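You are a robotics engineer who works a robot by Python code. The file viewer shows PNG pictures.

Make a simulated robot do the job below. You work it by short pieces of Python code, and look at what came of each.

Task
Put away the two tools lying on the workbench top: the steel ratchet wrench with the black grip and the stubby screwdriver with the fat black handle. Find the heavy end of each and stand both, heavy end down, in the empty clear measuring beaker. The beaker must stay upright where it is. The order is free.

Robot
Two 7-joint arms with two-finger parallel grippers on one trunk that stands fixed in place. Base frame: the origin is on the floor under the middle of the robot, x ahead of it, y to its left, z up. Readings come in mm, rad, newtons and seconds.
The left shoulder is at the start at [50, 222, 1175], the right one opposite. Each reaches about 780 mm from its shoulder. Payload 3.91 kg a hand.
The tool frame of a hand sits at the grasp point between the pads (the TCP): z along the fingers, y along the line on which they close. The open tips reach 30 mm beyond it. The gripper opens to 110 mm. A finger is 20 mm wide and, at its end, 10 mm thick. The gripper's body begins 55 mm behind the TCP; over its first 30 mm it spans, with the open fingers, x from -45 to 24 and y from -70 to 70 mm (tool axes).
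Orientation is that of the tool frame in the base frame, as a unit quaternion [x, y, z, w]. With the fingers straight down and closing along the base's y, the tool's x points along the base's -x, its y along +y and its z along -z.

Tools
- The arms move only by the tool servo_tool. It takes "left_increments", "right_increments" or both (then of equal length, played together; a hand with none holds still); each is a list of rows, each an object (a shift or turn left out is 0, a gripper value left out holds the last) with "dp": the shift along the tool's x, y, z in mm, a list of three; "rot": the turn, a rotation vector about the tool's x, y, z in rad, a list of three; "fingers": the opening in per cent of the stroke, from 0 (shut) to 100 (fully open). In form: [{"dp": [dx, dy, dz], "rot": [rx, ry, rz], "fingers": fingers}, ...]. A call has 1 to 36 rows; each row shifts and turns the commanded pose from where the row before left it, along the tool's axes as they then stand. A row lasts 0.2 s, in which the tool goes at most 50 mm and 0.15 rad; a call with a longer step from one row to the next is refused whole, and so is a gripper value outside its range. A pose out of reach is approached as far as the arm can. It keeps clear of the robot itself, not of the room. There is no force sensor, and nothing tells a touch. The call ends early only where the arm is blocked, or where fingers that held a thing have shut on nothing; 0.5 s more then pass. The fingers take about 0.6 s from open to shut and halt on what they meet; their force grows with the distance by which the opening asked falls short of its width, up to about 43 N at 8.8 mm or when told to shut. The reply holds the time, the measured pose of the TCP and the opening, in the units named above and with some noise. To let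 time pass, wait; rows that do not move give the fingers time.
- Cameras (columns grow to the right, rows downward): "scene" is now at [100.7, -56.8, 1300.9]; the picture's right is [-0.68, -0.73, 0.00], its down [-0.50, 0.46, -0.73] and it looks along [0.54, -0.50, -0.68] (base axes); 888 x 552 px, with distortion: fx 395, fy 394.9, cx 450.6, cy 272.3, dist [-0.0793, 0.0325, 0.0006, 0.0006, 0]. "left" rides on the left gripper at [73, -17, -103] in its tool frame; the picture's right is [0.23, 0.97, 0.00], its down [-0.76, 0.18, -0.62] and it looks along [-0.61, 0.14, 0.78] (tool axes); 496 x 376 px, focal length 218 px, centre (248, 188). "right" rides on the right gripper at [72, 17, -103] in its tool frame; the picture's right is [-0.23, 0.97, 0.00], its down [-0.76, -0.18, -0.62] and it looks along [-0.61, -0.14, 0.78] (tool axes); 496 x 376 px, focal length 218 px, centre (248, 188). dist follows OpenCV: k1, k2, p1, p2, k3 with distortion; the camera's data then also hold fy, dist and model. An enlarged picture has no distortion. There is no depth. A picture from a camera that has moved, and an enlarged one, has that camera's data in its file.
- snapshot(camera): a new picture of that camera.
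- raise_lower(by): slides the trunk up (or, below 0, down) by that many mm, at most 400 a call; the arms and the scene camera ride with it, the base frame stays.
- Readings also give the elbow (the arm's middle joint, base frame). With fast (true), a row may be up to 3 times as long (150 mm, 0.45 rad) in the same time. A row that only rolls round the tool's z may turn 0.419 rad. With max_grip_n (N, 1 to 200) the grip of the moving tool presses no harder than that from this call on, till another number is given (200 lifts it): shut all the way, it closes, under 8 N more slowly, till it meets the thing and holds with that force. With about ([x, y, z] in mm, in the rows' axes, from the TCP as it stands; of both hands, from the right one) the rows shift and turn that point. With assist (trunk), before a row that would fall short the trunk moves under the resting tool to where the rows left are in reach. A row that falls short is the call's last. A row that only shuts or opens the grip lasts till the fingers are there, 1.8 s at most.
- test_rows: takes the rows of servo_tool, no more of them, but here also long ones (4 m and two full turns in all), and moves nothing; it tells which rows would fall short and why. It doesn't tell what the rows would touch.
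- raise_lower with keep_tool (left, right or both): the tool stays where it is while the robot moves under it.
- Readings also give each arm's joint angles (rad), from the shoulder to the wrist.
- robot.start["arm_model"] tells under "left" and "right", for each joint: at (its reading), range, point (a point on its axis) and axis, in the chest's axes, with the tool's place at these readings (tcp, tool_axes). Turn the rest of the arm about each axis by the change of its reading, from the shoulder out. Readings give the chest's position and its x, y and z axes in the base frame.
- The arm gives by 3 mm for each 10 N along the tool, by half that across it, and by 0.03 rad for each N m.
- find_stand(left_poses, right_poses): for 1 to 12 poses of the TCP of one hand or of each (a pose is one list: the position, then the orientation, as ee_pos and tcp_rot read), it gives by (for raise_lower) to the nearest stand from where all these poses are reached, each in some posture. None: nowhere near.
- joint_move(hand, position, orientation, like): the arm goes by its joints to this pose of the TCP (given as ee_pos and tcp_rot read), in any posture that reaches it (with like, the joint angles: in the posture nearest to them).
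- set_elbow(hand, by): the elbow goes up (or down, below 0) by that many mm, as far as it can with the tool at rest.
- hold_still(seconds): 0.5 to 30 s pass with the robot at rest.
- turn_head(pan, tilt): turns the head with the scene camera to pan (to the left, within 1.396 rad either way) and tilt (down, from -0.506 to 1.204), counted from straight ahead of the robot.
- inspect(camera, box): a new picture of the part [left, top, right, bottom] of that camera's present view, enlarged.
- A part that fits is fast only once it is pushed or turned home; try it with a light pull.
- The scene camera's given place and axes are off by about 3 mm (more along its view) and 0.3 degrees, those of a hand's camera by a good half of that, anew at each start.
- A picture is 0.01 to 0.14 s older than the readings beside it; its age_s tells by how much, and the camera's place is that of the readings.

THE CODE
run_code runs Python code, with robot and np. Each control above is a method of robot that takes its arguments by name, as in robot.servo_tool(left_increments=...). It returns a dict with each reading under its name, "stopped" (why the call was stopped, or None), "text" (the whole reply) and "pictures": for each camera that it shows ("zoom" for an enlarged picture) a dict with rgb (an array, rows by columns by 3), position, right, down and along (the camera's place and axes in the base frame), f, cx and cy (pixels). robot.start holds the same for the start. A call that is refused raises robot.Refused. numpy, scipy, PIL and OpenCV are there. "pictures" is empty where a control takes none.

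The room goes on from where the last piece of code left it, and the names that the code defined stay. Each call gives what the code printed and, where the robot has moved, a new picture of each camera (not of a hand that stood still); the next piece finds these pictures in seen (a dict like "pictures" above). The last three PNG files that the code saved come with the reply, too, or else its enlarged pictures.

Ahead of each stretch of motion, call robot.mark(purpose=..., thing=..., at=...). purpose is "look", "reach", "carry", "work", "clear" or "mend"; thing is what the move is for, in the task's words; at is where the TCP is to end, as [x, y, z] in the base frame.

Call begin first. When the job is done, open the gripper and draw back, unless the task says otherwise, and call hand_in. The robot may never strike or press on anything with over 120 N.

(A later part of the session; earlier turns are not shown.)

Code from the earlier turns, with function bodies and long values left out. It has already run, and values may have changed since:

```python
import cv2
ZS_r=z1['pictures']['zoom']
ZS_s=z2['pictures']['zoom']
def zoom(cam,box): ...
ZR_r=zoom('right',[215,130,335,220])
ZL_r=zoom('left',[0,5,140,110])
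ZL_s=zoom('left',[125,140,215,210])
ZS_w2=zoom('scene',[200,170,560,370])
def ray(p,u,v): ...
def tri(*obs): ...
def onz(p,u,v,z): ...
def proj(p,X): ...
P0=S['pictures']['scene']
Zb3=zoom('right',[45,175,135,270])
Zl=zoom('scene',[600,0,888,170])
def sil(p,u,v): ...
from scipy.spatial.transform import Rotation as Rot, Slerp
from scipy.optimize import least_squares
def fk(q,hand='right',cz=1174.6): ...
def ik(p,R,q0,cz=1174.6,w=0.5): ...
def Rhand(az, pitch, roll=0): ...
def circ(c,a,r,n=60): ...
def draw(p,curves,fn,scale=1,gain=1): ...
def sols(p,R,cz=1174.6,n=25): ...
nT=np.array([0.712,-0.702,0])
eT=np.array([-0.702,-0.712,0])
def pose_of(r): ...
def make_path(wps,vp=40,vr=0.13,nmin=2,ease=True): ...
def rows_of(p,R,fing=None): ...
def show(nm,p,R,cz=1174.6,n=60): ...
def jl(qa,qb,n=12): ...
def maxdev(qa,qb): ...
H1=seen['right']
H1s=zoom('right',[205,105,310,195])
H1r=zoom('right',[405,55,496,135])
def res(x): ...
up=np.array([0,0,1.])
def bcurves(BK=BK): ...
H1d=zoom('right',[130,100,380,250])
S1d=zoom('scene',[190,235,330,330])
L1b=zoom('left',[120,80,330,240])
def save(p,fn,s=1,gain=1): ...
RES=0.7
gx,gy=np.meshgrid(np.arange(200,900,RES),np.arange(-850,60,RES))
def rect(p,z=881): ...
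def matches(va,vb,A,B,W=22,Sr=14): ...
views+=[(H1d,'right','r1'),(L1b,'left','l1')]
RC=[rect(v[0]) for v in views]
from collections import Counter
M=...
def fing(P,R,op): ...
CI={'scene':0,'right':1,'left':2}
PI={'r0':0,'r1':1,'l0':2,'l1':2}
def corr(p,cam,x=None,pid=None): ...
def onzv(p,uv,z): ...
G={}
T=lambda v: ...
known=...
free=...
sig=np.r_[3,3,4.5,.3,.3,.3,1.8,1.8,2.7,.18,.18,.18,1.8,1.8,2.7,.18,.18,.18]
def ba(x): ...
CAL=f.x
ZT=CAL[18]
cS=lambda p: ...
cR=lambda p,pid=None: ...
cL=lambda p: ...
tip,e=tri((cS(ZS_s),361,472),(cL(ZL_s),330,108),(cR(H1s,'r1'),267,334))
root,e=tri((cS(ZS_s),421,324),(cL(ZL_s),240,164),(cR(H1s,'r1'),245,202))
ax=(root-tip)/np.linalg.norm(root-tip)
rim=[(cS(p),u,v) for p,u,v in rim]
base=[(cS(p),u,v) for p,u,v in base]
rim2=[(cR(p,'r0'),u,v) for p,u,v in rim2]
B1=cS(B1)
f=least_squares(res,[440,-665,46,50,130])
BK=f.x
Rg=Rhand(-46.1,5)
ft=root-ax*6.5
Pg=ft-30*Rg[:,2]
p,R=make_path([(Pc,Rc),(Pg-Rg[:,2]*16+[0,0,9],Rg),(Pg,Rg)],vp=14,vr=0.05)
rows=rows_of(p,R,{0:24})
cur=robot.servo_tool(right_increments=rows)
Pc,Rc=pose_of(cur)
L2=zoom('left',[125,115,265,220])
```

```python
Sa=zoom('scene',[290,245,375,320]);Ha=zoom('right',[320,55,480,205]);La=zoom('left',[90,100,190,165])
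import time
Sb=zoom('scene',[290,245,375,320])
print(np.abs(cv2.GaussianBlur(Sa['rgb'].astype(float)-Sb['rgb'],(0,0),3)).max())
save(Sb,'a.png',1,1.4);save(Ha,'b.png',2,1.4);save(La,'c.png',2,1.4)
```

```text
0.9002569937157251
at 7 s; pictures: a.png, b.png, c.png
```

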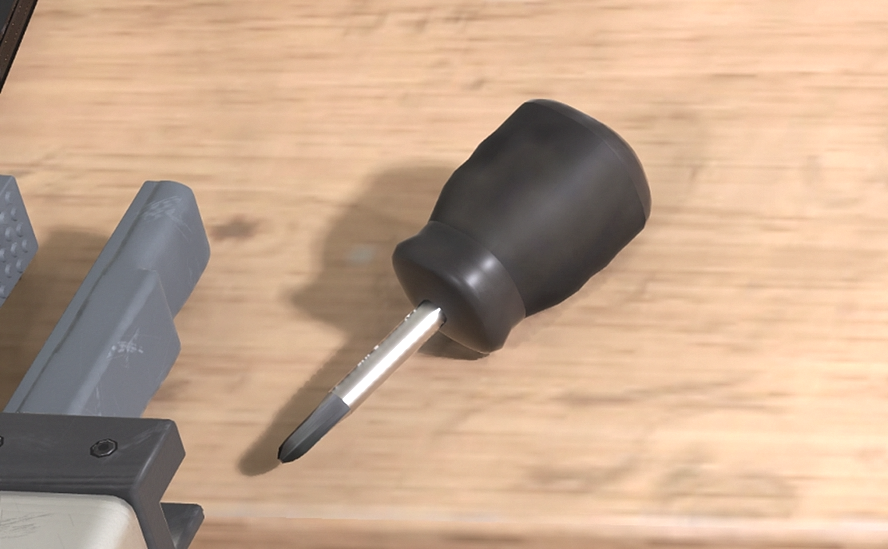

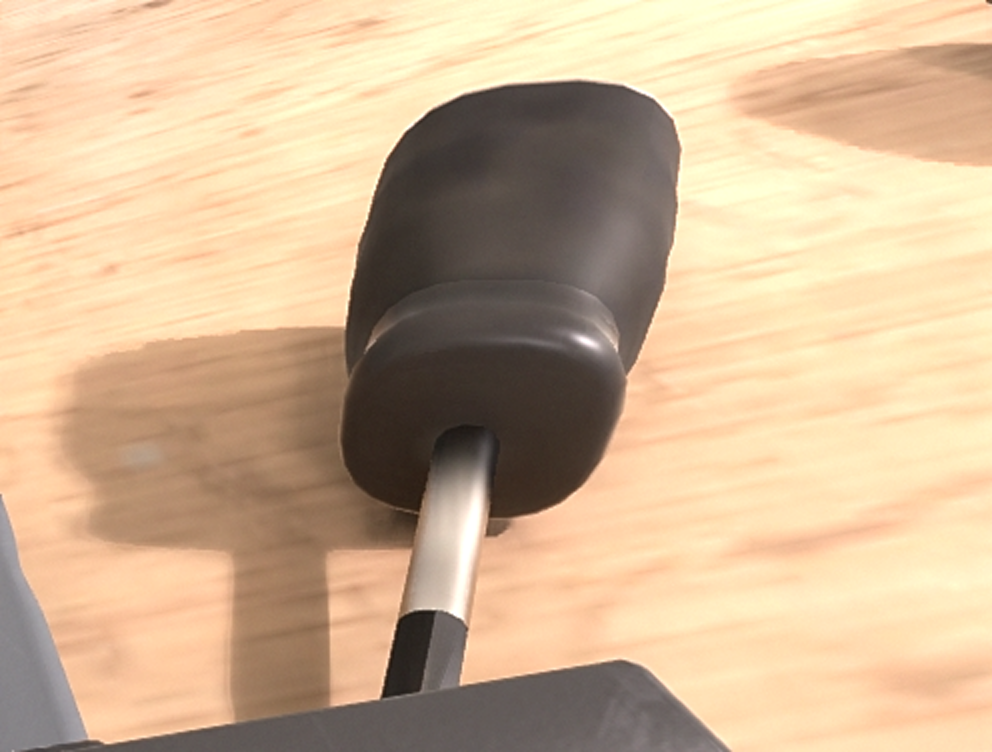

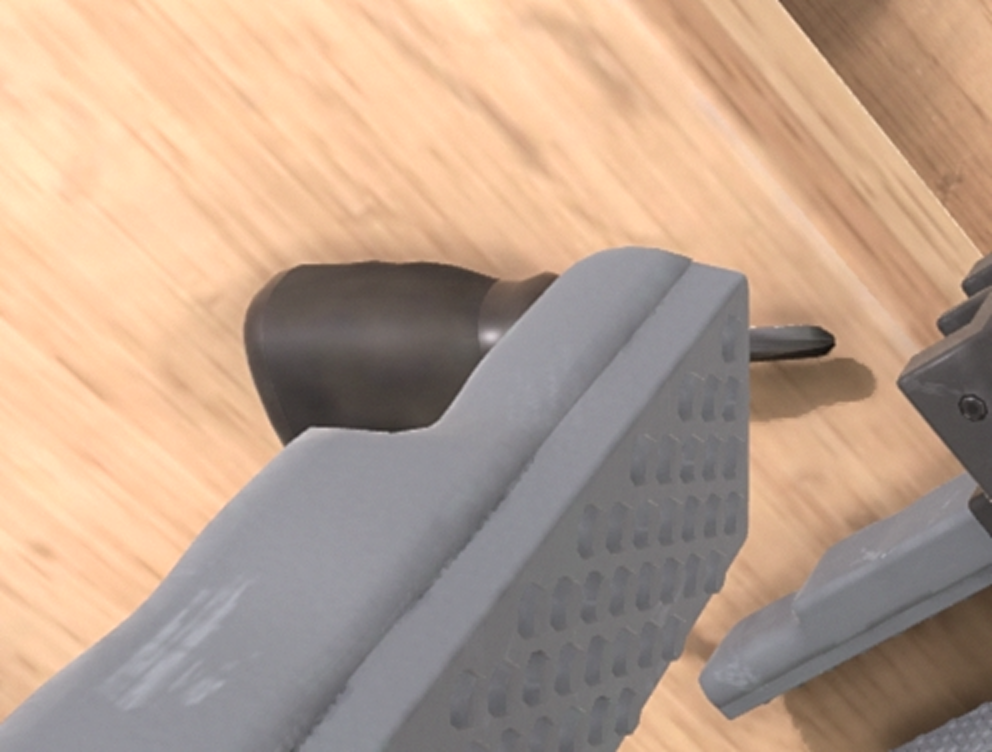

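```python
tip0,root0,ax0=tip.copy(),root.copy(),ax.copy()
tip,e=tri((cS(Sb),280,461),(cL(La),835/2,341/2));print('tip',tip,e)
mid,e=tri((cS(Sb),338,403),(cR(Ha),433/2,632/2));print('edge',mid,e)
root,e=tri((cS(Sb),432,313),(cR(Ha),466/2,448/2));print('root',root,e)
ax=(root-tip)/np.linalg.norm(root-tip);print(np.linalg.norm(root-tip),np.degrees(np.arctan2(ax[1],ax[0])),np.degrees(np.arcsin(ax[2])),'n',tip@nT,root@nT)
def sdc(tip,ax): return [np.array([tip,tip+95*ax])]+[circ(tip+s*ax,ax,r) for s,r in [(44,14),(66,17.5),(88,17)]]
draw(cS(Sb),sdc(tip,ax),'a.png',1,1.4)
draw(cL(L2),sdc(tip0,ax0)+fing(Pc,Rc,26.4),'b.png',2,1.2)
draw(cL(La),sdc(tip,ax),'c.png',2,1.4)
for i in range(len(p)): print((p[i]+R[i].apply([0,0,30])-root0)@np.stack([ax0,np.cross(up,ax0),up],1))
```

```text
tip [ 510.4  -165.65  886.68] [0.11 0.11]
edge [ 512.92 -180.21  889.52] [0.55 0.55]
root [ 519.19 -205.69  892.67] [0.3 0.3]
41.42658863242703 -77.6156978672305 8.311056763386745 n 479.69582155906915 514.0617305273099
[-55.52  -0.3   57.04]
[-53.    -0.29  51.54]
[-46.48  -0.22  40.2 ]
[-38.92  -0.12  29.93]
[-30.54  -0.03  20.49]
[-21.57   0.01  11.67]
[-11.37  -0.     3.7 ]
[-6.32 -0.    0.48]
at 7 s; pictures: a.png, b.png, c.png
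```

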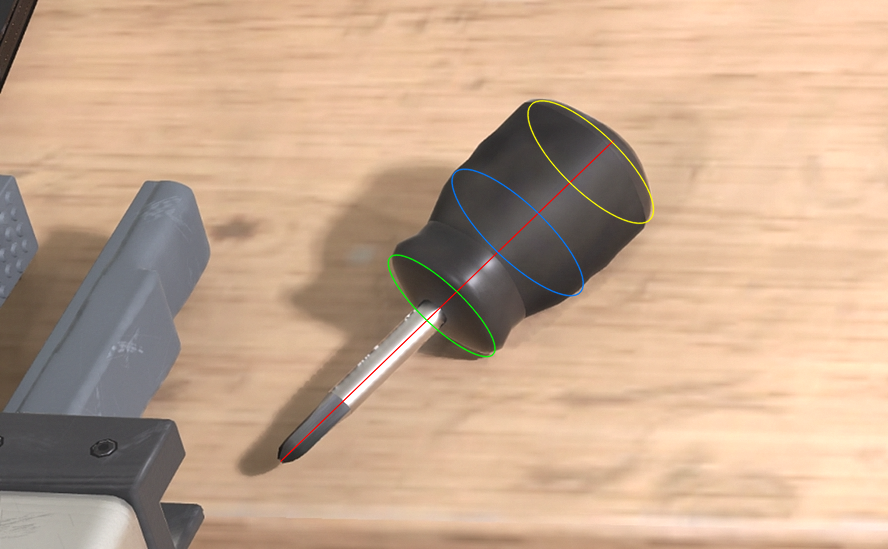

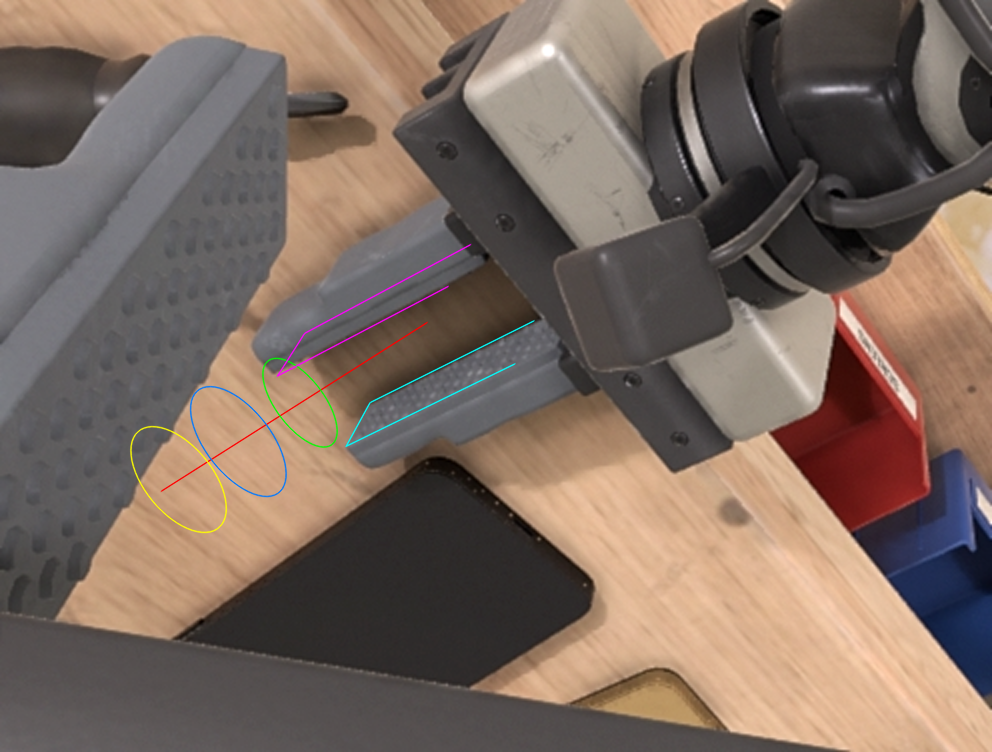

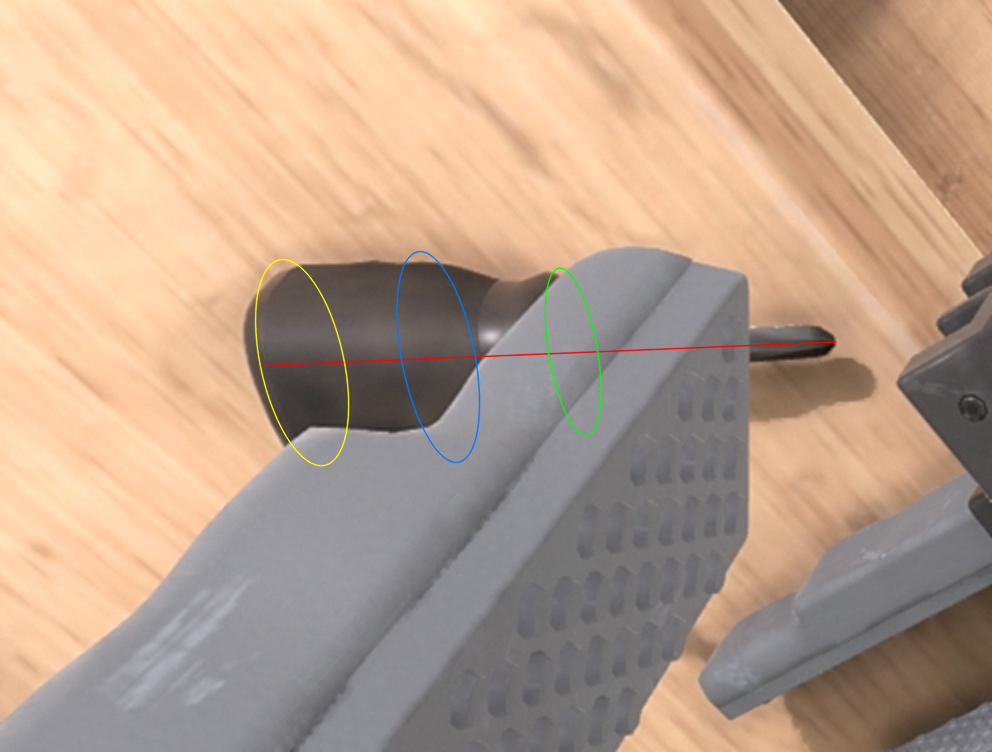

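```python
def fpts(op):
    g=np.array([[x,s*(op/2+y),z] for s in(1,-1) for x in(-10,0,10) for z in np.linspace(-55,30,18) for y in (0,10 if z>10 else 15)]);return g
BODY=np.array([[x,y,z] for x in np.linspace(-45,24,10) for y in np.linspace(-70,70,29) for z in(-55,-85)])
def sd_clear(X,tip,ax):
    s=(X-tip)@ax;rad=np.linalg.norm(X-tip-np.outer(s,ax),axis=1)
    d=lambda a,b,r:np.hypot(np.maximum(0,np.maximum(a-s,s-b)),np.maximum(0,rad-r))
    return min(d(0,41,3.2).min(),d(40,55,15).min(),d(55,96,18).min())
Rg=Rhand(-66,5)
m=tip+ax*17.5                      # middle of the gripped length
ft=m+Rg[:,2]*17.0;ft[2]=ZT+12.7
Pg=ft-30*Rg[:,2];print(Pg)
Pc,Rc=pose_of(cur)
wps=[(Pc,Rc),(Pc-nT*28+eT*12+[0,0,22],Rhand(-51,5)),(Pg-Rg[:,2]*14+[0,0,20],Rg),(Pg,Rg)]
p,R=make_path(wps,vp=13,vr=0.07)
rows=rows_of(p,R)
q=np.array(cur['right_joint angles'])
for i in range(len(p)):
    q,e=ik(p[i],R[i].as_matrix(),q,w=2);Bp=p[i]+R[i].apply(BODY);Bp=Bp[Bp[:,2]<ZT+3]
    print(p[i],round(sd_clear(p[i]+R[i].apply(fpts(26.4)),tip,ax),1),round((Bp@nT).max(),1) if len(Bp) else None,q,round(e,1))
print(len(rows),robot.test_rows(right_increments=rows)['text'])
```

```text
[ 508.85 -170.74  895.51]
[ 571.8 -146.7  896.6] 26.6 455.5 [ 0.61  0.   -0.89  1.13 -1.02 -1.59 -1.54] 0.0
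[ 568.68 -144.19  900.28] 26.7 451.4 [ 0.61 -0.   -0.89  1.14 -1.02 -1.61 -1.55] 0.0
[ 562.36 -140.2   907.35] 26.9 445.1 [ 0.61 -0.01 -0.9   1.17 -1.03 -1.64 -1.58] 0.0
[ 553.1  -136.71  915.33] 26.8 437.0 [ 0.6  -0.02 -0.9   1.21 -1.04 -1.69 -1.61] 0.0
[ 543.58 -135.59  918.6 ] 24.0 431.6 [ 0.59 -0.03 -0.9   1.23 -1.06 -1.74 -1.62] 0.0
[ 531.83 -137.97  918.49] 18.5 430.1 [ 0.58 -0.05 -0.89  1.22 -1.08 -1.8  -1.62] 0.0
[ 518.48 -143.88  918.16] 13.3 431.2 [ 0.58 -0.06 -0.88  1.21 -1.1  -1.87 -1.62] 0.0
[ 507.57 -151.29  917.57] 13.4 434.7 [ 0.57 -0.06 -0.86  1.21 -1.12 -1.93 -1.61] 0.0
[ 503.18 -158.12  916.71] 15.6 440.2 [ 0.57 -0.06 -0.85  1.2  -1.12 -1.96 -1.61] 0.0
[ 504.12 -164.17  909.55] 9.9 446.3 [ 0.57 -0.06 -0.84  1.18 -1.12 -1.95 -1.59] 0.0
[ 506.69 -168.53  900.36] 4.8 451.3 [ 0.56 -0.05 -0.84  1.16 -1.11 -1.93 -1.56] 0.0
[ 508.85 -170.74  895.51] 0.6 454.9 [ 0.56 -0.05 -0.83  1.14 -1.1  -1.92 -1.54] 0.0
11 every row is in reach
at 7 s; pictures: scene
```

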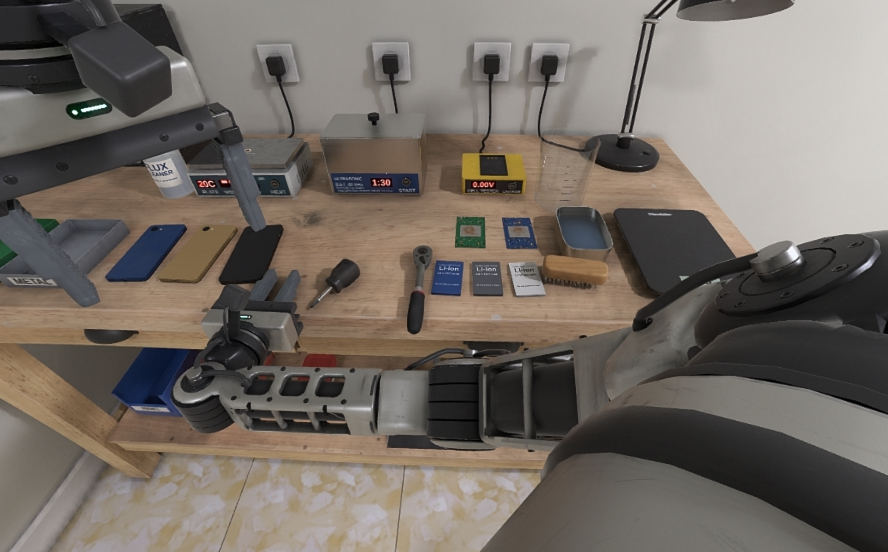

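```python
Rg=Rhand(-67,5)
ft=m+Rg[:,2]*13.5;ft[2]=ZT+12.5
Pg=ft-30*Rg[:,2]
wps=[(Pc,Rc),(Pc-nT*28+eT*12+[0,0,23],Rhand(-51,5)),(Pg-Rg[:,2]*12+[0,0,21],Rg),(Pg,Rg)]
p,R=make_path(wps,vp=13,vr=0.07);rows=rows_of(p,R)
print([round(sd_clear(p[i]+R[i].apply(fpts(26.4)),tip,ax),1) for i in range(len(p))])
t=robot.test_rows(right_increments=rows)['text'];print(t)
assert 'every row' in t
robot.mark(purpose='mend',thing='stubby screwdriver',at=[float(x) for x in Pg])
cur=robot.servo_tool(right_increments=rows);print(cur['text'])
Pc,Rc=pose_of(cur);print(Pc-Pg,np.degrees(Rot.from_matrix(Rg.T@Rc).as_rotvec()))
H2=zoom('right',[185,70,345,230]);S2=zoom('scene',[280,240,370,330])
```

```text
[np.float64(26.6), np.float64(26.6), np.float64(26.9), np.float64(27.2), np.float64(24.6), np.float64(19.4), np.float64(14.3), np.float64(14.3), np.float64(16.5), np.float64(11.6), np.float64(6.7), np.float64(4.2)]
every row is in reach
clock: 9.8
left_ee_pos: [399.9, -59.1, 1142.8]
left_tcp_rot: [-0.001, 1.0, 0.0, 0.0]
left_opening: 110.0
left_joint angles: [2.087, 0.045, -1.686, 1.391, -1.047, 1.581, -1.824]
left_elbow: [310.0, 216.3, 1319.6]
right_ee_pos: [506.1, -167.9, 894.6]
right_tcp_rot: [0.616, -0.406, 0.562, 0.373]
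right_opening: 26.4
right_joint angles: [0.492, -0.143, -0.667, 1.119, -1.29, -1.829, -1.576]
right_elbow: [201.5, -167.1, 925.4]
right joints allow a turn about the tool's z of: [2.793, -1.396]
trunk travel left (down, up): [-417.0, 65.0]
chest position: [0.1, 1.0, 1174.5]
chest axes: [[1.0, 0.0, 0.0001], [0.0, 1.0, 0.0], [-0.0001, 0.0, 1.0]]
head pan, tilt: [-0.752, 0.745]
[-1.59 -0.46 -0.71] [ 0.04 -0.13 -0.19]
at 10 s; pictures: scene, right, 045_zoom.png, 046_zoom.png
```

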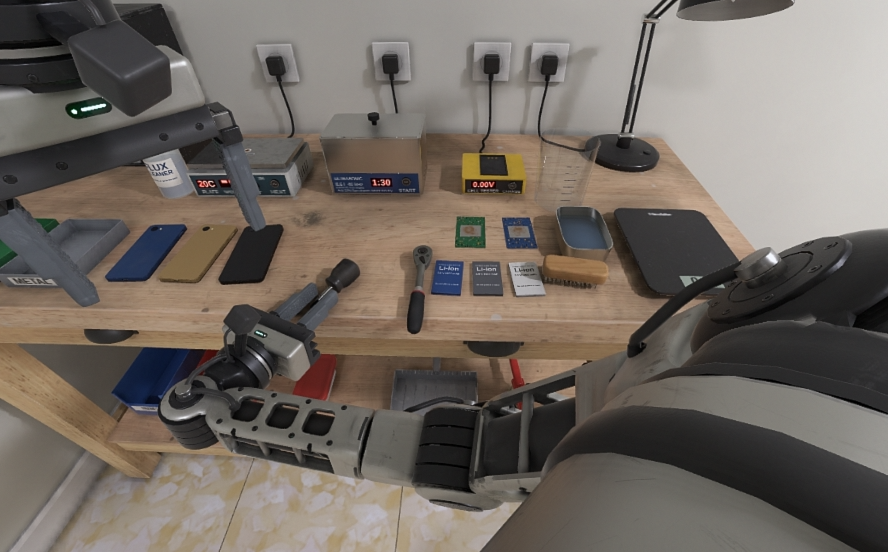

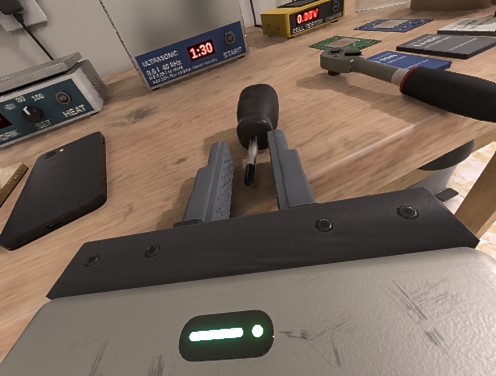

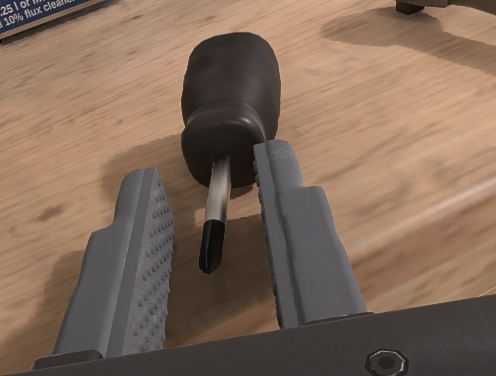

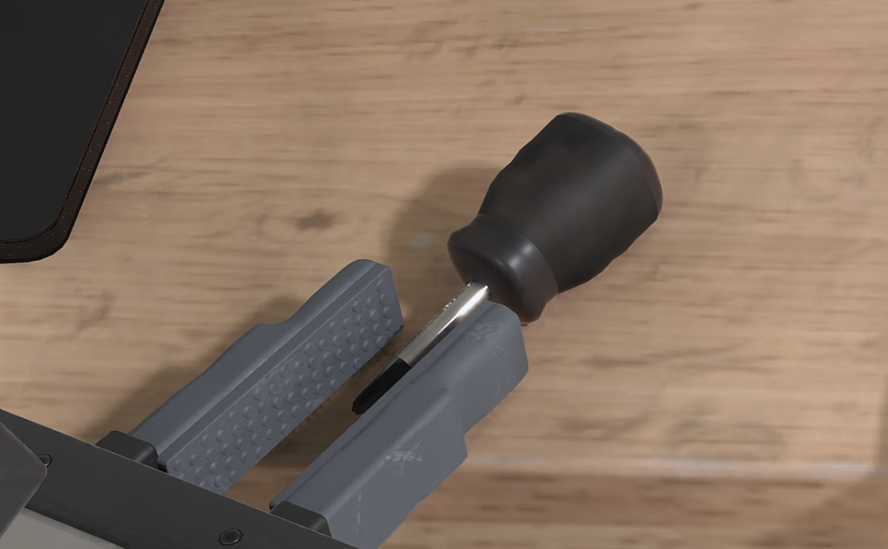

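```python
H2full=seen['right'];H2r=zoom('right',[305,15,496,145])
robot.mark(purpose='reach',thing='stubby screwdriver',at=[float(x) for x in Pc])
cur=robot.servo_tool(right_increments=[{'fingers':0}]);print(cur['text'])
Pc,Rc=pose_of(cur)
H3=zoom('right',[185,70,345,230]);S3=zoom('scene',[280,240,370,330])
```

```text
clock: 10.4
left_ee_pos: [399.9, -59.0, 1142.7]
left_tcp_rot: [-0.001, 1.0, 0.0, 0.0]
left_opening: 110.0
left_joint angles: [2.087, 0.045, -1.686, 1.391, -1.047, 1.581, -1.824]
left_elbow: [310.0, 216.3, 1319.6]
right_ee_pos: [507.5, -167.9, 895.6]
right_tcp_rot: [0.616, -0.406, 0.562, 0.373]
right_opening: 5.6
right_joint angles: [0.494, -0.141, -0.667, 1.119, -1.288, -1.827, -1.576]
right_elbow: [206.3, -168.1, 923.0]
right joints allow a turn about the tool's z of: [2.793, -1.396]
trunk travel left (down, up): [-417.0, 65.0]
chest position: [0.1, 1.0, 1174.5]
chest axes: [[1.0, 0.0, 0.0], [0.0, 1.0, 0.0], [0.0, 0.0, 1.0]]
head pan, tilt: [-0.752, 0.745]
at 10 s; pictures: scene, right, 048_zoom.png, 050_zoom.png, 051_zoom.png
```

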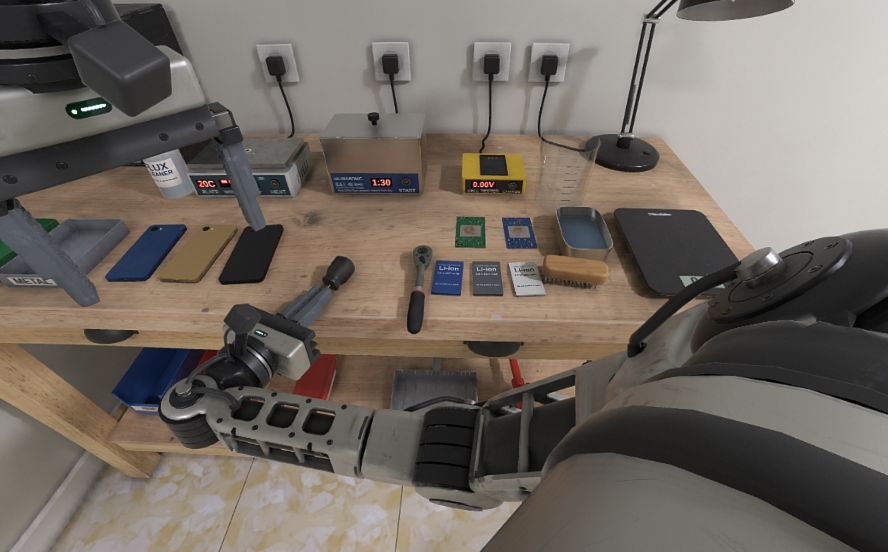

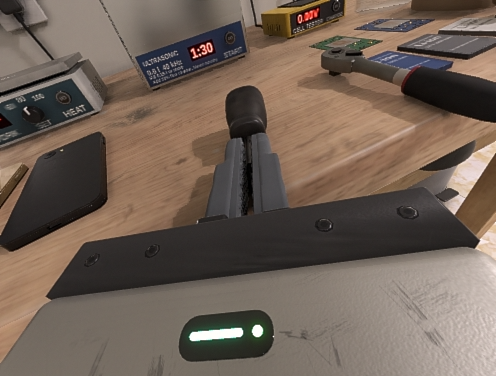

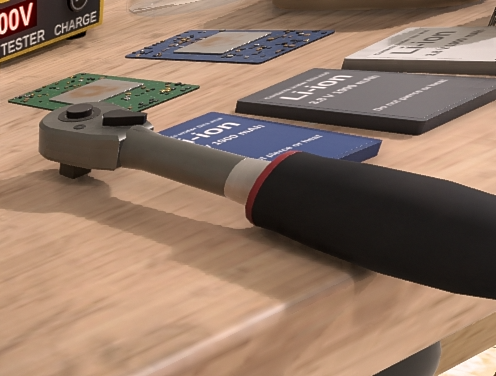

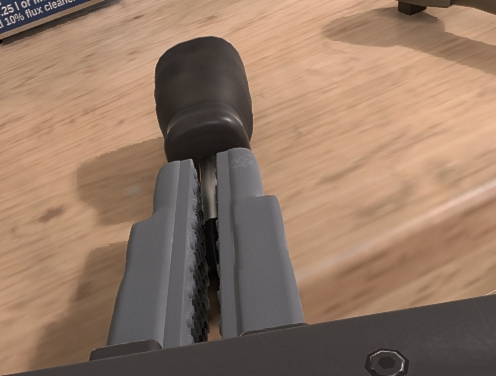

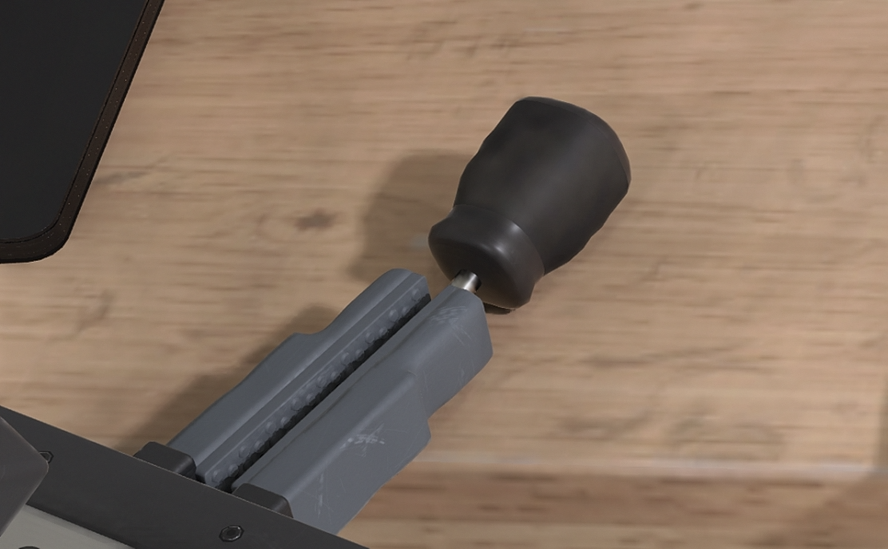

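```python
C=np.array([BK[0],BK[1],ZT])
for rg in (600,750,900):
    a=[ray(cS(Zl),u,v) for u,v in [(244,66),(607,12)]];pts=[o+d*rg for o,d in a];print(rg,(pts[0]+pts[1])/2,np.linalg.norm(pts[0]-pts[1]))
def inplane(p,u,v,P,R):
    o,d=ray(p,u,v);X=o+d*((P-o)@R[:,1])/(d@R[:,1]);return R.T@(X-P)
print('root in hand',inplane(cS(S3),470,279,Pc,Rc))
a_t=np.array([np.sin(np.radians(13)),0,np.cos(np.radians(13))]);root_t=np.array([1.0,0,40.]);butt_t=root_t+55*a_t
def place_pose(psi,theta,rb,zb,a_t=a_t,butt_t=butt_t):
    # the tool's top leans by theta toward azimuth psi; the hand's +x faces the other way
    g=np.degrees(np.arctan2(a_t[0],a_t[2]))
    Rr=Rhand(psi+180,90-(theta-g));d=np.array([np.cos(np.radians(psi)),np.sin(np.radians(psi)),0])
    return C+d*rb+[0,0,zb]-Rr@butt_t,Rr
for psi in (131-55,131+55):
    Ph,Rh=place_pose(psi,17,5,150)
    Pf,Rf=place_pose(psi,17,15,5)
    sl=Slerp([0,1],Rot.from_matrix([Rc,Rh]))
    wps=[(Pc,Rc),(Pc+[0,-5,60],sl(0.06).as_matrix()),(np.array([480,-400,1095.]),sl(0.55).as_matrix()),(Ph,Rh)]
    p,R=make_path(wps,vp=36,vr=0.11);p2,R2=make_path([(Ph,Rh),(Pf,Rf)],vp=40)
    print(psi,len(p),robot.test_rows(right_increments=rows_of(p,R)+rows_of(p2,R2))['text'])
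    q=np.array(cur['right_joint angles'])
    for i,(a,b) in enumerate(list(zip(p,R))+list(zip(p2,R2))):
        q,e=ik(a,b.as_matrix(),q,w=2)
        if i%3==0:print(a.round(0),q,round(e,1),fk(q)[2][3].round(0),fk(q)[2][5].round(0),(a+b.apply(butt_t)).round(0))
```

```text
600 [ 257.51 -630.6  1227.37] 107.96683051371355
750 [ 296.07 -773.79 1209.24] 134.95853814214195
900 [ 334.63 -916.97 1191.1 ] 161.95024577057026
root in hand [ 1.97 -0.   40.98]
76 19 right hand would fall short: row 7, 8, 9, 10, 11, 12, 13, 14, 15, 16, 17, 18 (row 7: the arm would meet the other arm; short by 40.0 mm and 0.105 rad; another posture of the arm reaches the last pose; with assist the robot looks for a place from which the rows are in reach)
[ 508. -168.  896.] [ 0.5  -0.14 -0.67  1.12 -1.29 -1.83 -1.58] 0.0 [ 203. -168.  924.] [433.   6. 913.] [ 544. -255.  901.]
[ 507. -175.  964.] [ 0.54 -0.14 -0.61  1.35 -1.26 -1.9  -1.8 ] 0.0 [ 216. -169.  932.] [ 441.   -1. 1000.] [ 541. -263.  960.]
[ 500. -244. 1034.] [ 0.63 -0.08 -0.4   1.64 -1.13 -1.99 -2.06] 0.0 [ 240. -189.  947.] [ 450.  -78. 1113.] [ 525. -331. 1008.]
[ 486. -355. 1083.] [ 0.8  -0.07  0.04  1.75 -1.04 -2.01 -2.35] 0.0 [ 278. -203.  983.] [ 456. -217. 1210.] [ 501. -433. 1031.]
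[ 472. -456. 1106.] [ 1.08  0.    0.46  1.58 -1.03 -2.01 -2.54] 0.0 [ 321. -231. 1050.] [ 459. -359. 1269.] [ 478. -516. 1032.]
[ 456. -560. 1119.] [ 1.37  0.26  0.72  1.15 -1.02 -2.01 -2.54] 0.0 [ 331. -313. 1133.] [ 455. -511. 1303.] [ 455. -596. 1032.]
[ 444. -634. 1123.] [ 1.68  0.61  0.78  0.46 -0.99 -1.91 -2.32] 0.0 [ 283. -405. 1215.] [ 447. -621. 1312.] [ 439. -653. 1030.]
[ 445. -630. 1069.] [ 1.49  0.54  0.86  0.66 -0.95 -1.89 -2.39] 0.0 [ 297. -389. 1167.] [ 448. -617. 1258.] [ 440. -649.  976.]
[ 447. -624.  978.] [ 1.26  0.47  0.98  0.77 -0.88 -1.78 -2.39] 0.0 [ 298. -373. 1107.] [ 450. -611. 1167.] [ 442. -643.  885.]
186 20 right hand would fall short: row 6, 7, 8, 9, 10, 11, 12, 13, 14, 15, 16, 17, 18, 19 (row 6: the arm would meet the other arm; short by 18.0 mm and 0.052 rad; another posture of the arm reaches the last pose; with assist the robot looks for a place from which the rows are in reach)
[ 508. -168.  896.] [ 0.5  -0.14 -0.67  1.12 -1.29 -1.83 -1.58] 0.0 [ 203. -168.  924.] [433.   6. 913.] [ 544. -255.  901.]
[ 507. -176.  966.] [ 0.5  -0.09 -0.65  1.46 -1.22 -1.84 -1.94] 0.0 [ 206. -184.  923.] [ 422.   -9. 1000.] [ 551. -259.  962.]
[ 501. -240. 1033.] [ 0.53  0.04 -0.47  1.87 -0.93 -1.86 -2.45] 0.0 [ 216. -226.  927.] [ 401.  -96. 1107.] [ 555. -313. 1009.]
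[ 488. -344. 1081.] [ 0.65  0.21 -0.08  2.05 -0.44 -2.   -2.96] 0.0 [ 242. -282.  954.] [ 387. -237. 1200.] [ 547. -400. 1032.]
[ 472. -444. 1103.] [ 0.8   0.94 -0.19  1.86  0.65 -1.99 -2.73] 0.0 [ 192. -460. 1064.] [ 388. -377. 1260.] [ 524. -479. 1033.]
[ 447. -547. 1117.] [ 2.38  1.36 -2.14  1.46  1.51 -1.53 -3.  ] 5.9 [ 112. -510. 1224.] [ 392. -511. 1295.] [ 486. -563. 1032.]
[ 418. -647. 1123.] [ 2.69  1.37 -2.51  1.43  1.57 -1.61 -3.  ] 122.2 [  96. -511. 1233.] [ 377. -536. 1292.] [ 440. -647. 1031.]
[ 412. -661. 1106.] [ 2.71  1.38 -2.57  1.44  1.56 -1.59 -3.  ] 135.6 [  93. -512. 1228.] [ 377. -540. 1275.] [ 432. -659. 1013.]
[ 405. -661.  994.] [ 2.42  1.44 -2.57  1.46  1.48 -1.33 -3.  ] 123.3 [  96. -516. 1202.] [ 381. -547. 1166.] [ 424. -659.  902.]
at 10 s; pictures: scene
```

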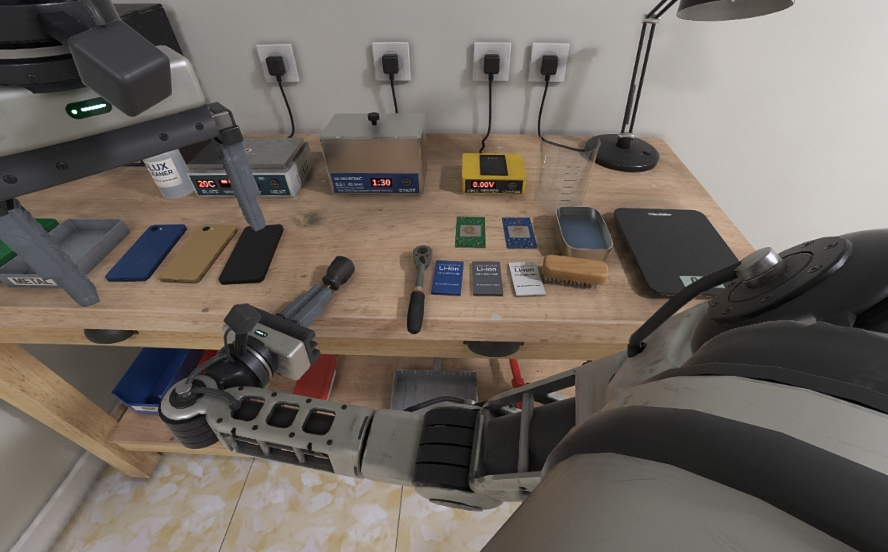

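```python
print('cleaner',onz(cS(P0),422,195,ZT),onz(cS(P0),331,193,ZT))
root_t=np.array([1.5,0,40.5]);butt_t=root_t+55*a_t
PSI=80
Ph,Rh=place_pose(PSI,19,5,152)
Pf,Rf=place_pose(PSI,17,15,5)
sl=Slerp([0,1],Rot.from_matrix([Rhand(-62,15),Rh]))
wps=[(Pc,Rc),(Pc+[0,-12,55],Rhand(-65,5)),(np.array([480,-370,1020.]),Rhand(-62,15)),(np.array([462,-520,1100.]),sl(0.5).as_matrix()),(Ph,Rh)]
p,R=make_path(wps,vp=36,vr=0.115);p2,R2=make_path([(Ph,Rh),(Pf,Rf)],vp=40)
print(len(p),robot.test_rows(right_increments=rows_of(p,R)+rows_of(p2,R2))['text'])
q=np.array(cur['right_joint angles'])
for i,(a,b) in enumerate(list(zip(p,R))+list(zip(p2,R2))):
    q,e=ik(a,b.as_matrix(),q,w=2);Bp=a+b.apply(BODY);Bp=Bp[Bp[:,2]<ZT+5]
    print(a.round(0),q,round(e,1),fk(q)[2][3].round(0),fk(q)[2][5].round(0),(a+b.apply(butt_t)).round(0),(a+b.apply([72,17,-103])).round(0),round((Bp@nT).max(),1) if len(Bp) else None)
```

```text
cleaner [ 635.4  -478.46  880.19] [ 769.94 -351.28  880.19]
22 every row is in reach
[ 508. -168.  896.] [ 0.5  -0.14 -0.67  1.12 -1.29 -1.83 -1.58] 0.0 [ 203. -168.  924.] [433.   6. 913.] [ 545. -255.  901.] [454. -86. 977.] 453.3
[ 508. -169.  910.] [ 0.49 -0.13 -0.67  1.18 -1.29 -1.84 -1.63] 0.0 [ 203. -172.  924.] [432.   4. 927.] [ 545. -256.  915.] [454. -88. 991.] 453.0
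[ 508. -174.  936.] [ 0.5  -0.1  -0.67  1.29 -1.29 -1.84 -1.73] 0.0 [ 204. -180.  923.] [429.  -2. 953.] [ 547. -261.  942.] [ 452.  -94. 1017.] None
[ 507. -187.  960.] [ 0.49 -0.06 -0.66  1.41 -1.28 -1.83 -1.82] 0.0 [ 204. -193.  921.] [425. -16. 976.] [ 548. -273.  965.] [ 450. -108. 1040.] None
[ 504. -213.  975.] [ 0.47  0.01 -0.64  1.54 -1.25 -1.8  -1.9 ] 0.0 [ 199. -214.  916.] [419. -44. 993.] [ 547. -297.  979.] [ 446. -135. 1056.] None
[ 499. -248.  987.] [ 0.44  0.1  -0.59  1.68 -1.19 -1.77 -1.97] 0.0 [ 191. -241.  912.] [ 411.  -81. 1009.] [ 543. -332.  989.] [ 441. -172. 1070.] None
[ 492. -288.  997.] [ 0.4   0.19 -0.51  1.8  -1.1  -1.73 -2.04] 0.0 [ 181. -268.  910.] [ 403. -123. 1024.] [ 538. -371.  997.] [ 435. -215. 1083.] None
[ 486. -328. 1006.] [ 0.37  0.26 -0.41  1.89 -0.99 -1.71 -2.1 ] 0.0 [ 173. -291.  912.] [ 397. -164. 1042.] [ 532. -412. 1002.] [ 430. -259. 1097.] None
[ 481. -363. 1017.] [ 0.37  0.31 -0.31  1.95 -0.88 -1.7  -2.16] 0.0 [ 170. -308.  915.] [ 394. -201. 1064.] [ 526. -447. 1008.] [ 427. -299. 1112.] None
[ 477. -392. 1031.] [ 0.4   0.33 -0.21  1.98 -0.77 -1.73 -2.23] 0.0 [ 177. -316.  922.] [ 395. -232. 1091.] [ 520. -476. 1014.] [ 427. -334. 1131.] None
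[ 474. -420. 1046.] [ 0.45  0.35 -0.11  1.98 -0.68 -1.78 -2.3 ] 0.0 [ 191. -322.  931.] [ 399. -262. 1122.] [ 513. -503. 1021.] [ 428. -368. 1153.] None
[ 471. -446. 1062.] [ 0.54  0.36 -0.01  1.94 -0.6  -1.84 -2.36] 0.0 [ 210. -326.  945.] [ 406. -294. 1155.] [ 505. -528. 1028.] [ 429. -404. 1174.] None
[ 468. -471. 1077.] [ 0.64  0.37  0.07  1.88 -0.54 -1.91 -2.4 ] 0.0 [ 230. -332.  964.] [ 413. -326. 1187.] [ 497. -551. 1034.] [ 430. -439. 1194.] None
[ 465. -495. 1090.] [ 0.74  0.39  0.15  1.79 -0.5  -1.98 -2.44] 0.0 [ 249. -339.  985.] [ 420. -361. 1217.] [ 489. -570. 1037.] [ 431. -474. 1210.] None
[ 462. -517. 1099.] [ 0.85  0.37  0.25  1.68 -0.54 -2.01 -2.5 ] 0.0 [ 270. -334. 1007.] [ 427. -396. 1241.] [ 481. -588. 1038.] [ 431. -508. 1222.] None
[ 459. -538. 1105.] [ 0.97  0.33  0.37  1.56 -0.63 -2.01 -2.57] 0.0 [ 290. -327. 1032.] [ 433. -431. 1260.] [ 473. -603. 1037.] [ 430. -541. 1229.] None
[ 456. -559. 1111.] [ 1.09  0.34  0.46  1.42 -0.7  -2.01 -2.61] 0.0 [ 304. -329. 1061.] [ 437. -467. 1277.] [ 465. -616. 1036.] [ 428. -573. 1234.] None
[ 453. -578. 1116.] [ 1.2   0.36  0.54  1.27 -0.76 -2.01 -2.61] 0.0 [ 312. -338. 1092.] [ 441. -503. 1290.] [ 458. -628. 1035.] [ 426. -603. 1237.] None
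[ 450. -596. 1120.] [ 1.31  0.42  0.59  1.1  -0.79 -2.01 -2.58] 0.0 [ 313. -353. 1123.] [ 443. -539. 1301.] [ 452. -638. 1035.] [ 423. -632. 1239.] None
[ 447. -614. 1123.] [ 1.43  0.5   0.61  0.89 -0.8  -2.01 -2.52] 0.0 [ 306. -374. 1154.] [ 445. -574. 1309.] [ 445. -647. 1034.] [ 420. -660. 1238.] None
[ 444. -625. 1124.] [ 1.52  0.56  0.62  0.71 -0.8  -1.99 -2.45] 0.0 [ 296. -391. 1179.] [ 446. -598. 1312.] [ 441. -651. 1032.] [ 417. -678. 1236.] None
[ 443. -630. 1124.] [ 1.58  0.6   0.62  0.59 -0.8  -1.97 -2.41] 0.0 [ 289. -400. 1194.] [ 447. -611. 1313.] [ 439. -654. 1032.] [ 416. -687. 1234.] None
[ 443. -630. 1124.] [ 1.58  0.6   0.62  0.59 -0.8  -1.97 -2.41] 0.0 [ 289. -400. 1194.] [ 447. -611. 1313.] [ 439. -654. 1032.] [ 416. -687. 1234.] None
[ 443. -629. 1107.] [ 1.52  0.59  0.65  0.64 -0.79 -1.97 -2.42] 0.0 [ 291. -397. 1179.] [ 447. -611. 1296.] [ 439. -652. 1015.] [ 416. -687. 1217.] None
[ 444. -628. 1069.] [ 1.4   0.56  0.71  0.73 -0.76 -1.95 -2.43] 0.0 [ 294. -392. 1148.] [ 447. -611. 1259.] [ 440. -650.  977.] [ 416. -686. 1179.] None
[ 444. -626. 1032.] [ 1.3   0.54  0.76  0.78 -0.73 -1.91 -2.43] 0.0 [ 293. -387. 1123.] [ 447. -611. 1221.] [ 440. -647.  939.] [ 416. -685. 1141.] None
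[ 444. -624.  994.] [ 1.22  0.52  0.82  0.8  -0.7  -1.86 -2.43] 0.0 [ 291. -382. 1101.] [ 447. -611. 1184.] [ 441. -645.  902.] [ 416. -685. 1103.] None
[ 444. -624.  978.] [ 1.19  0.51  0.84  0.8  -0.69 -1.84 -2.42] 0.0 [ 289. -381. 1092.] [ 447. -611. 1167.] [ 441. -644.  885.] [ 416. -684. 1085.] None
at 10 s; pictures: scene
```

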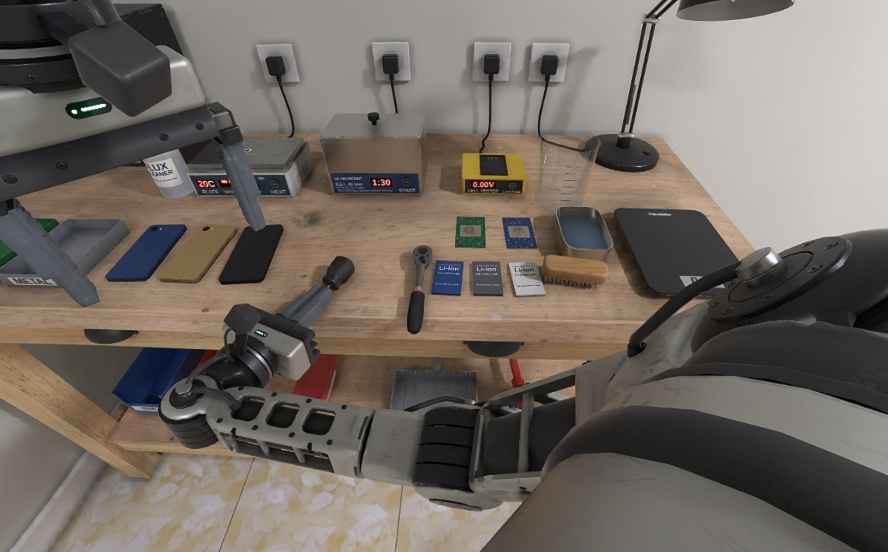

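```python
robot.mark(purpose='carry',thing='stubby screwdriver',at=[float(x) for x in Pf])
pA,RA=p,R;K=10
cur=robot.servo_tool(right_increments=rows_of(pA[:K+1],RA[:K+1]));print(cur['text'])
Pc,Rc=pose_of(cur);print(Pc-pA[K])
H4=zoom('right',[170,0,330,170]);uv=proj(cS(P0),Pc+Rc@[5,0,60])[0];S4=zoom('scene',[int(uv[0]-50),int(uv[1]-45),int(uv[0]+50),int(uv[1]+45)])
```

```text
clock: 13.0
left_ee_pos: [400.0, -59.0, 1142.7]
left_tcp_rot: [-0.001, 1.0, 0.0, 0.0]
left_opening: 110.0
left_joint angles: [2.087, 0.047, -1.686, 1.391, -1.047, 1.581, -1.824]
left_elbow: [310.0, 216.3, 1319.6]
right_ee_pos: [473.6, -418.3, 1044.7]
right_tcp_rot: [0.697, -0.459, 0.473, 0.284]
right_opening: 5.6
right_joint angles: [0.435, 0.271, -0.052, 1.981, -0.744, -1.716, -2.351]
right_elbow: [189.1, -301.3, 924.5]
right joints allow a turn about the tool's z of: [3.142, -1.745]
trunk travel left (down, up): [-417.0, 65.0]
chest position: [0.1, 1.0, 1174.5]
chest axes: [[1.0, 0.0, -0.0001], [0.0, 1.0, 0.0], [0.0001, 0.0, 1.0]]
head pan, tilt: [-0.752, 0.745]
[-0.4   1.36 -1.51]
at 13 s; pictures: scene, right, 059_zoom.png, 060_zoom.png
```

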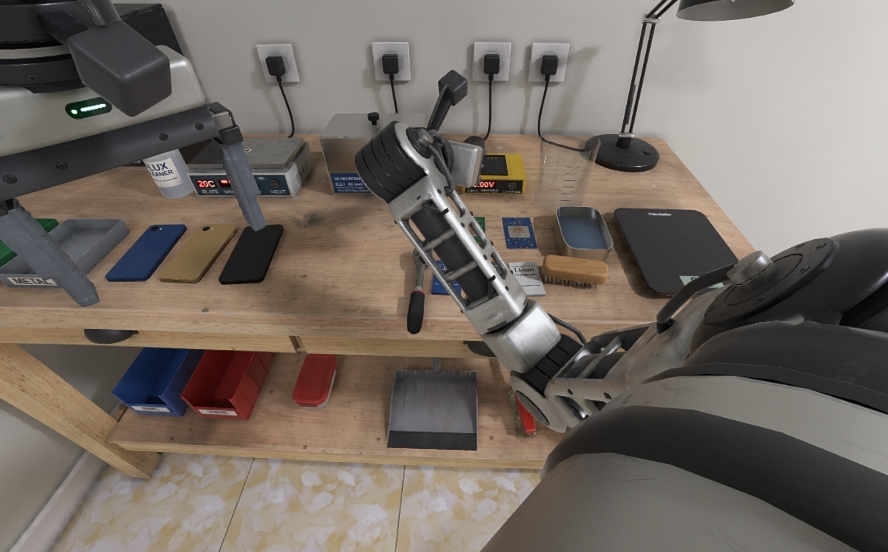

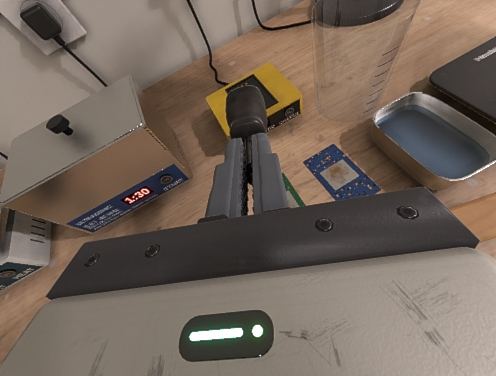

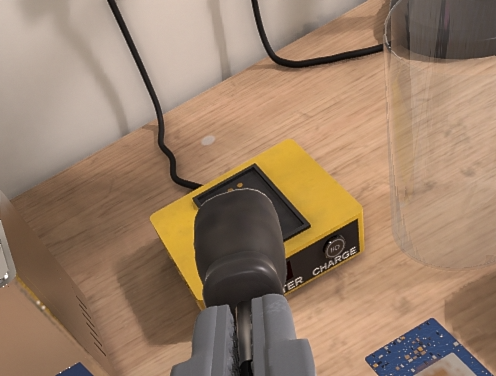

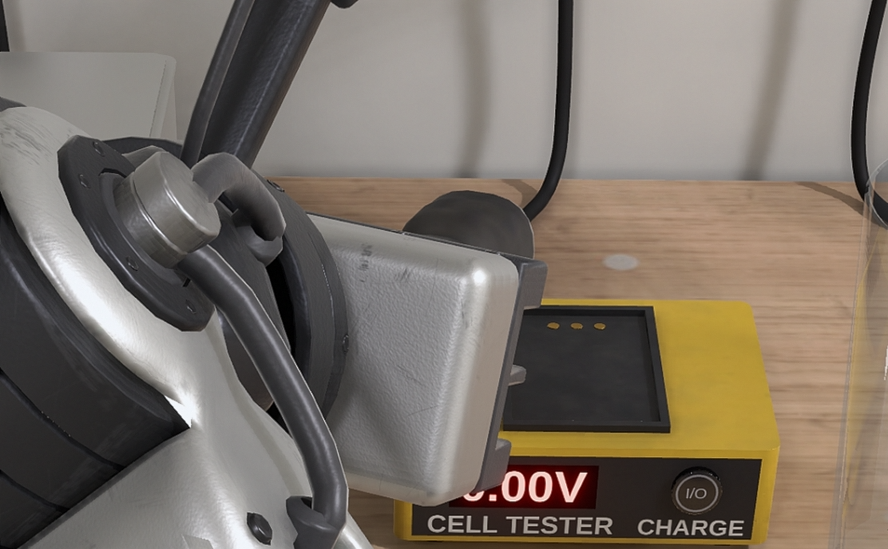

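```python
H4b=zoom('right',[280,0,450,130]);draw(cR(H4b),bcurves(BK),'a.png',2)
pB=pA[K:].copy();RB=RA[K:]
cur=robot.servo_tool(right_increments=rows_of(pB,RB));print(cur['text'])
Pc,Rc=pose_of(cur);print(Pc-pA[-1],np.degrees(Rot.from_matrix(Rh.T@Rc).as_rotvec()))
H5=zoom('right',[130,30,370,210]);uv=proj(cS(P0),Pc+Rc@[5,0,60])[0];S5=zoom('scene',[int(uv[0]-50),int(uv[1]-48),int(uv[0]+50),int(uv[1]+48)])
def held(P,R): return sdc(P+R@(root_t-41.3*a_t),R@a_t)
draw(cR(H5),bcurves(BK)+held(Pc,Rc),'b.png',2);draw(cS(S5),bcurves(BK)+held(Pc,Rc)+fing(Pc,Rc,5.6),'c.png',1,1.2)
```

```text
clock: 15.7
left_ee_pos: [400.0, -59.1, 1142.7]
left_tcp_rot: [-0.001, 1.0, -0.001, 0.0]
left_opening: 110.0
left_joint angles: [2.087, 0.047, -1.686, 1.391, -1.047, 1.581, -1.824]
left_elbow: [310.0, 216.3, 1319.6]
right_ee_pos: [441.4, -628.8, 1123.4]
right_tcp_rot: [-0.64, 0.767, -0.035, -0.04]
right_opening: 5.6
right_joint angles: [1.574, 0.588, 0.642, 0.621, -0.822, -1.977, -2.419]
right_elbow: [293.0, -398.5, 1192.3]
right joints allow a turn about the tool's z of: [5.411, -0.524]
trunk travel left (down, up): [-417.0, 65.0]
chest position: [0.2, 0.9, 1174.4]
chest axes: [[1.0, 0.0, -0.0001], [0.0, 1.0, 0.0001], [0.0001, -0.0001, 1.0]]
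head pan, tilt: [-0.752, 0.745]
[-1.72  1.45 -0.47] [0.11 0.09 0.32]
at 16 s; pictures: scene, right, a.png, b.png, c.png
```

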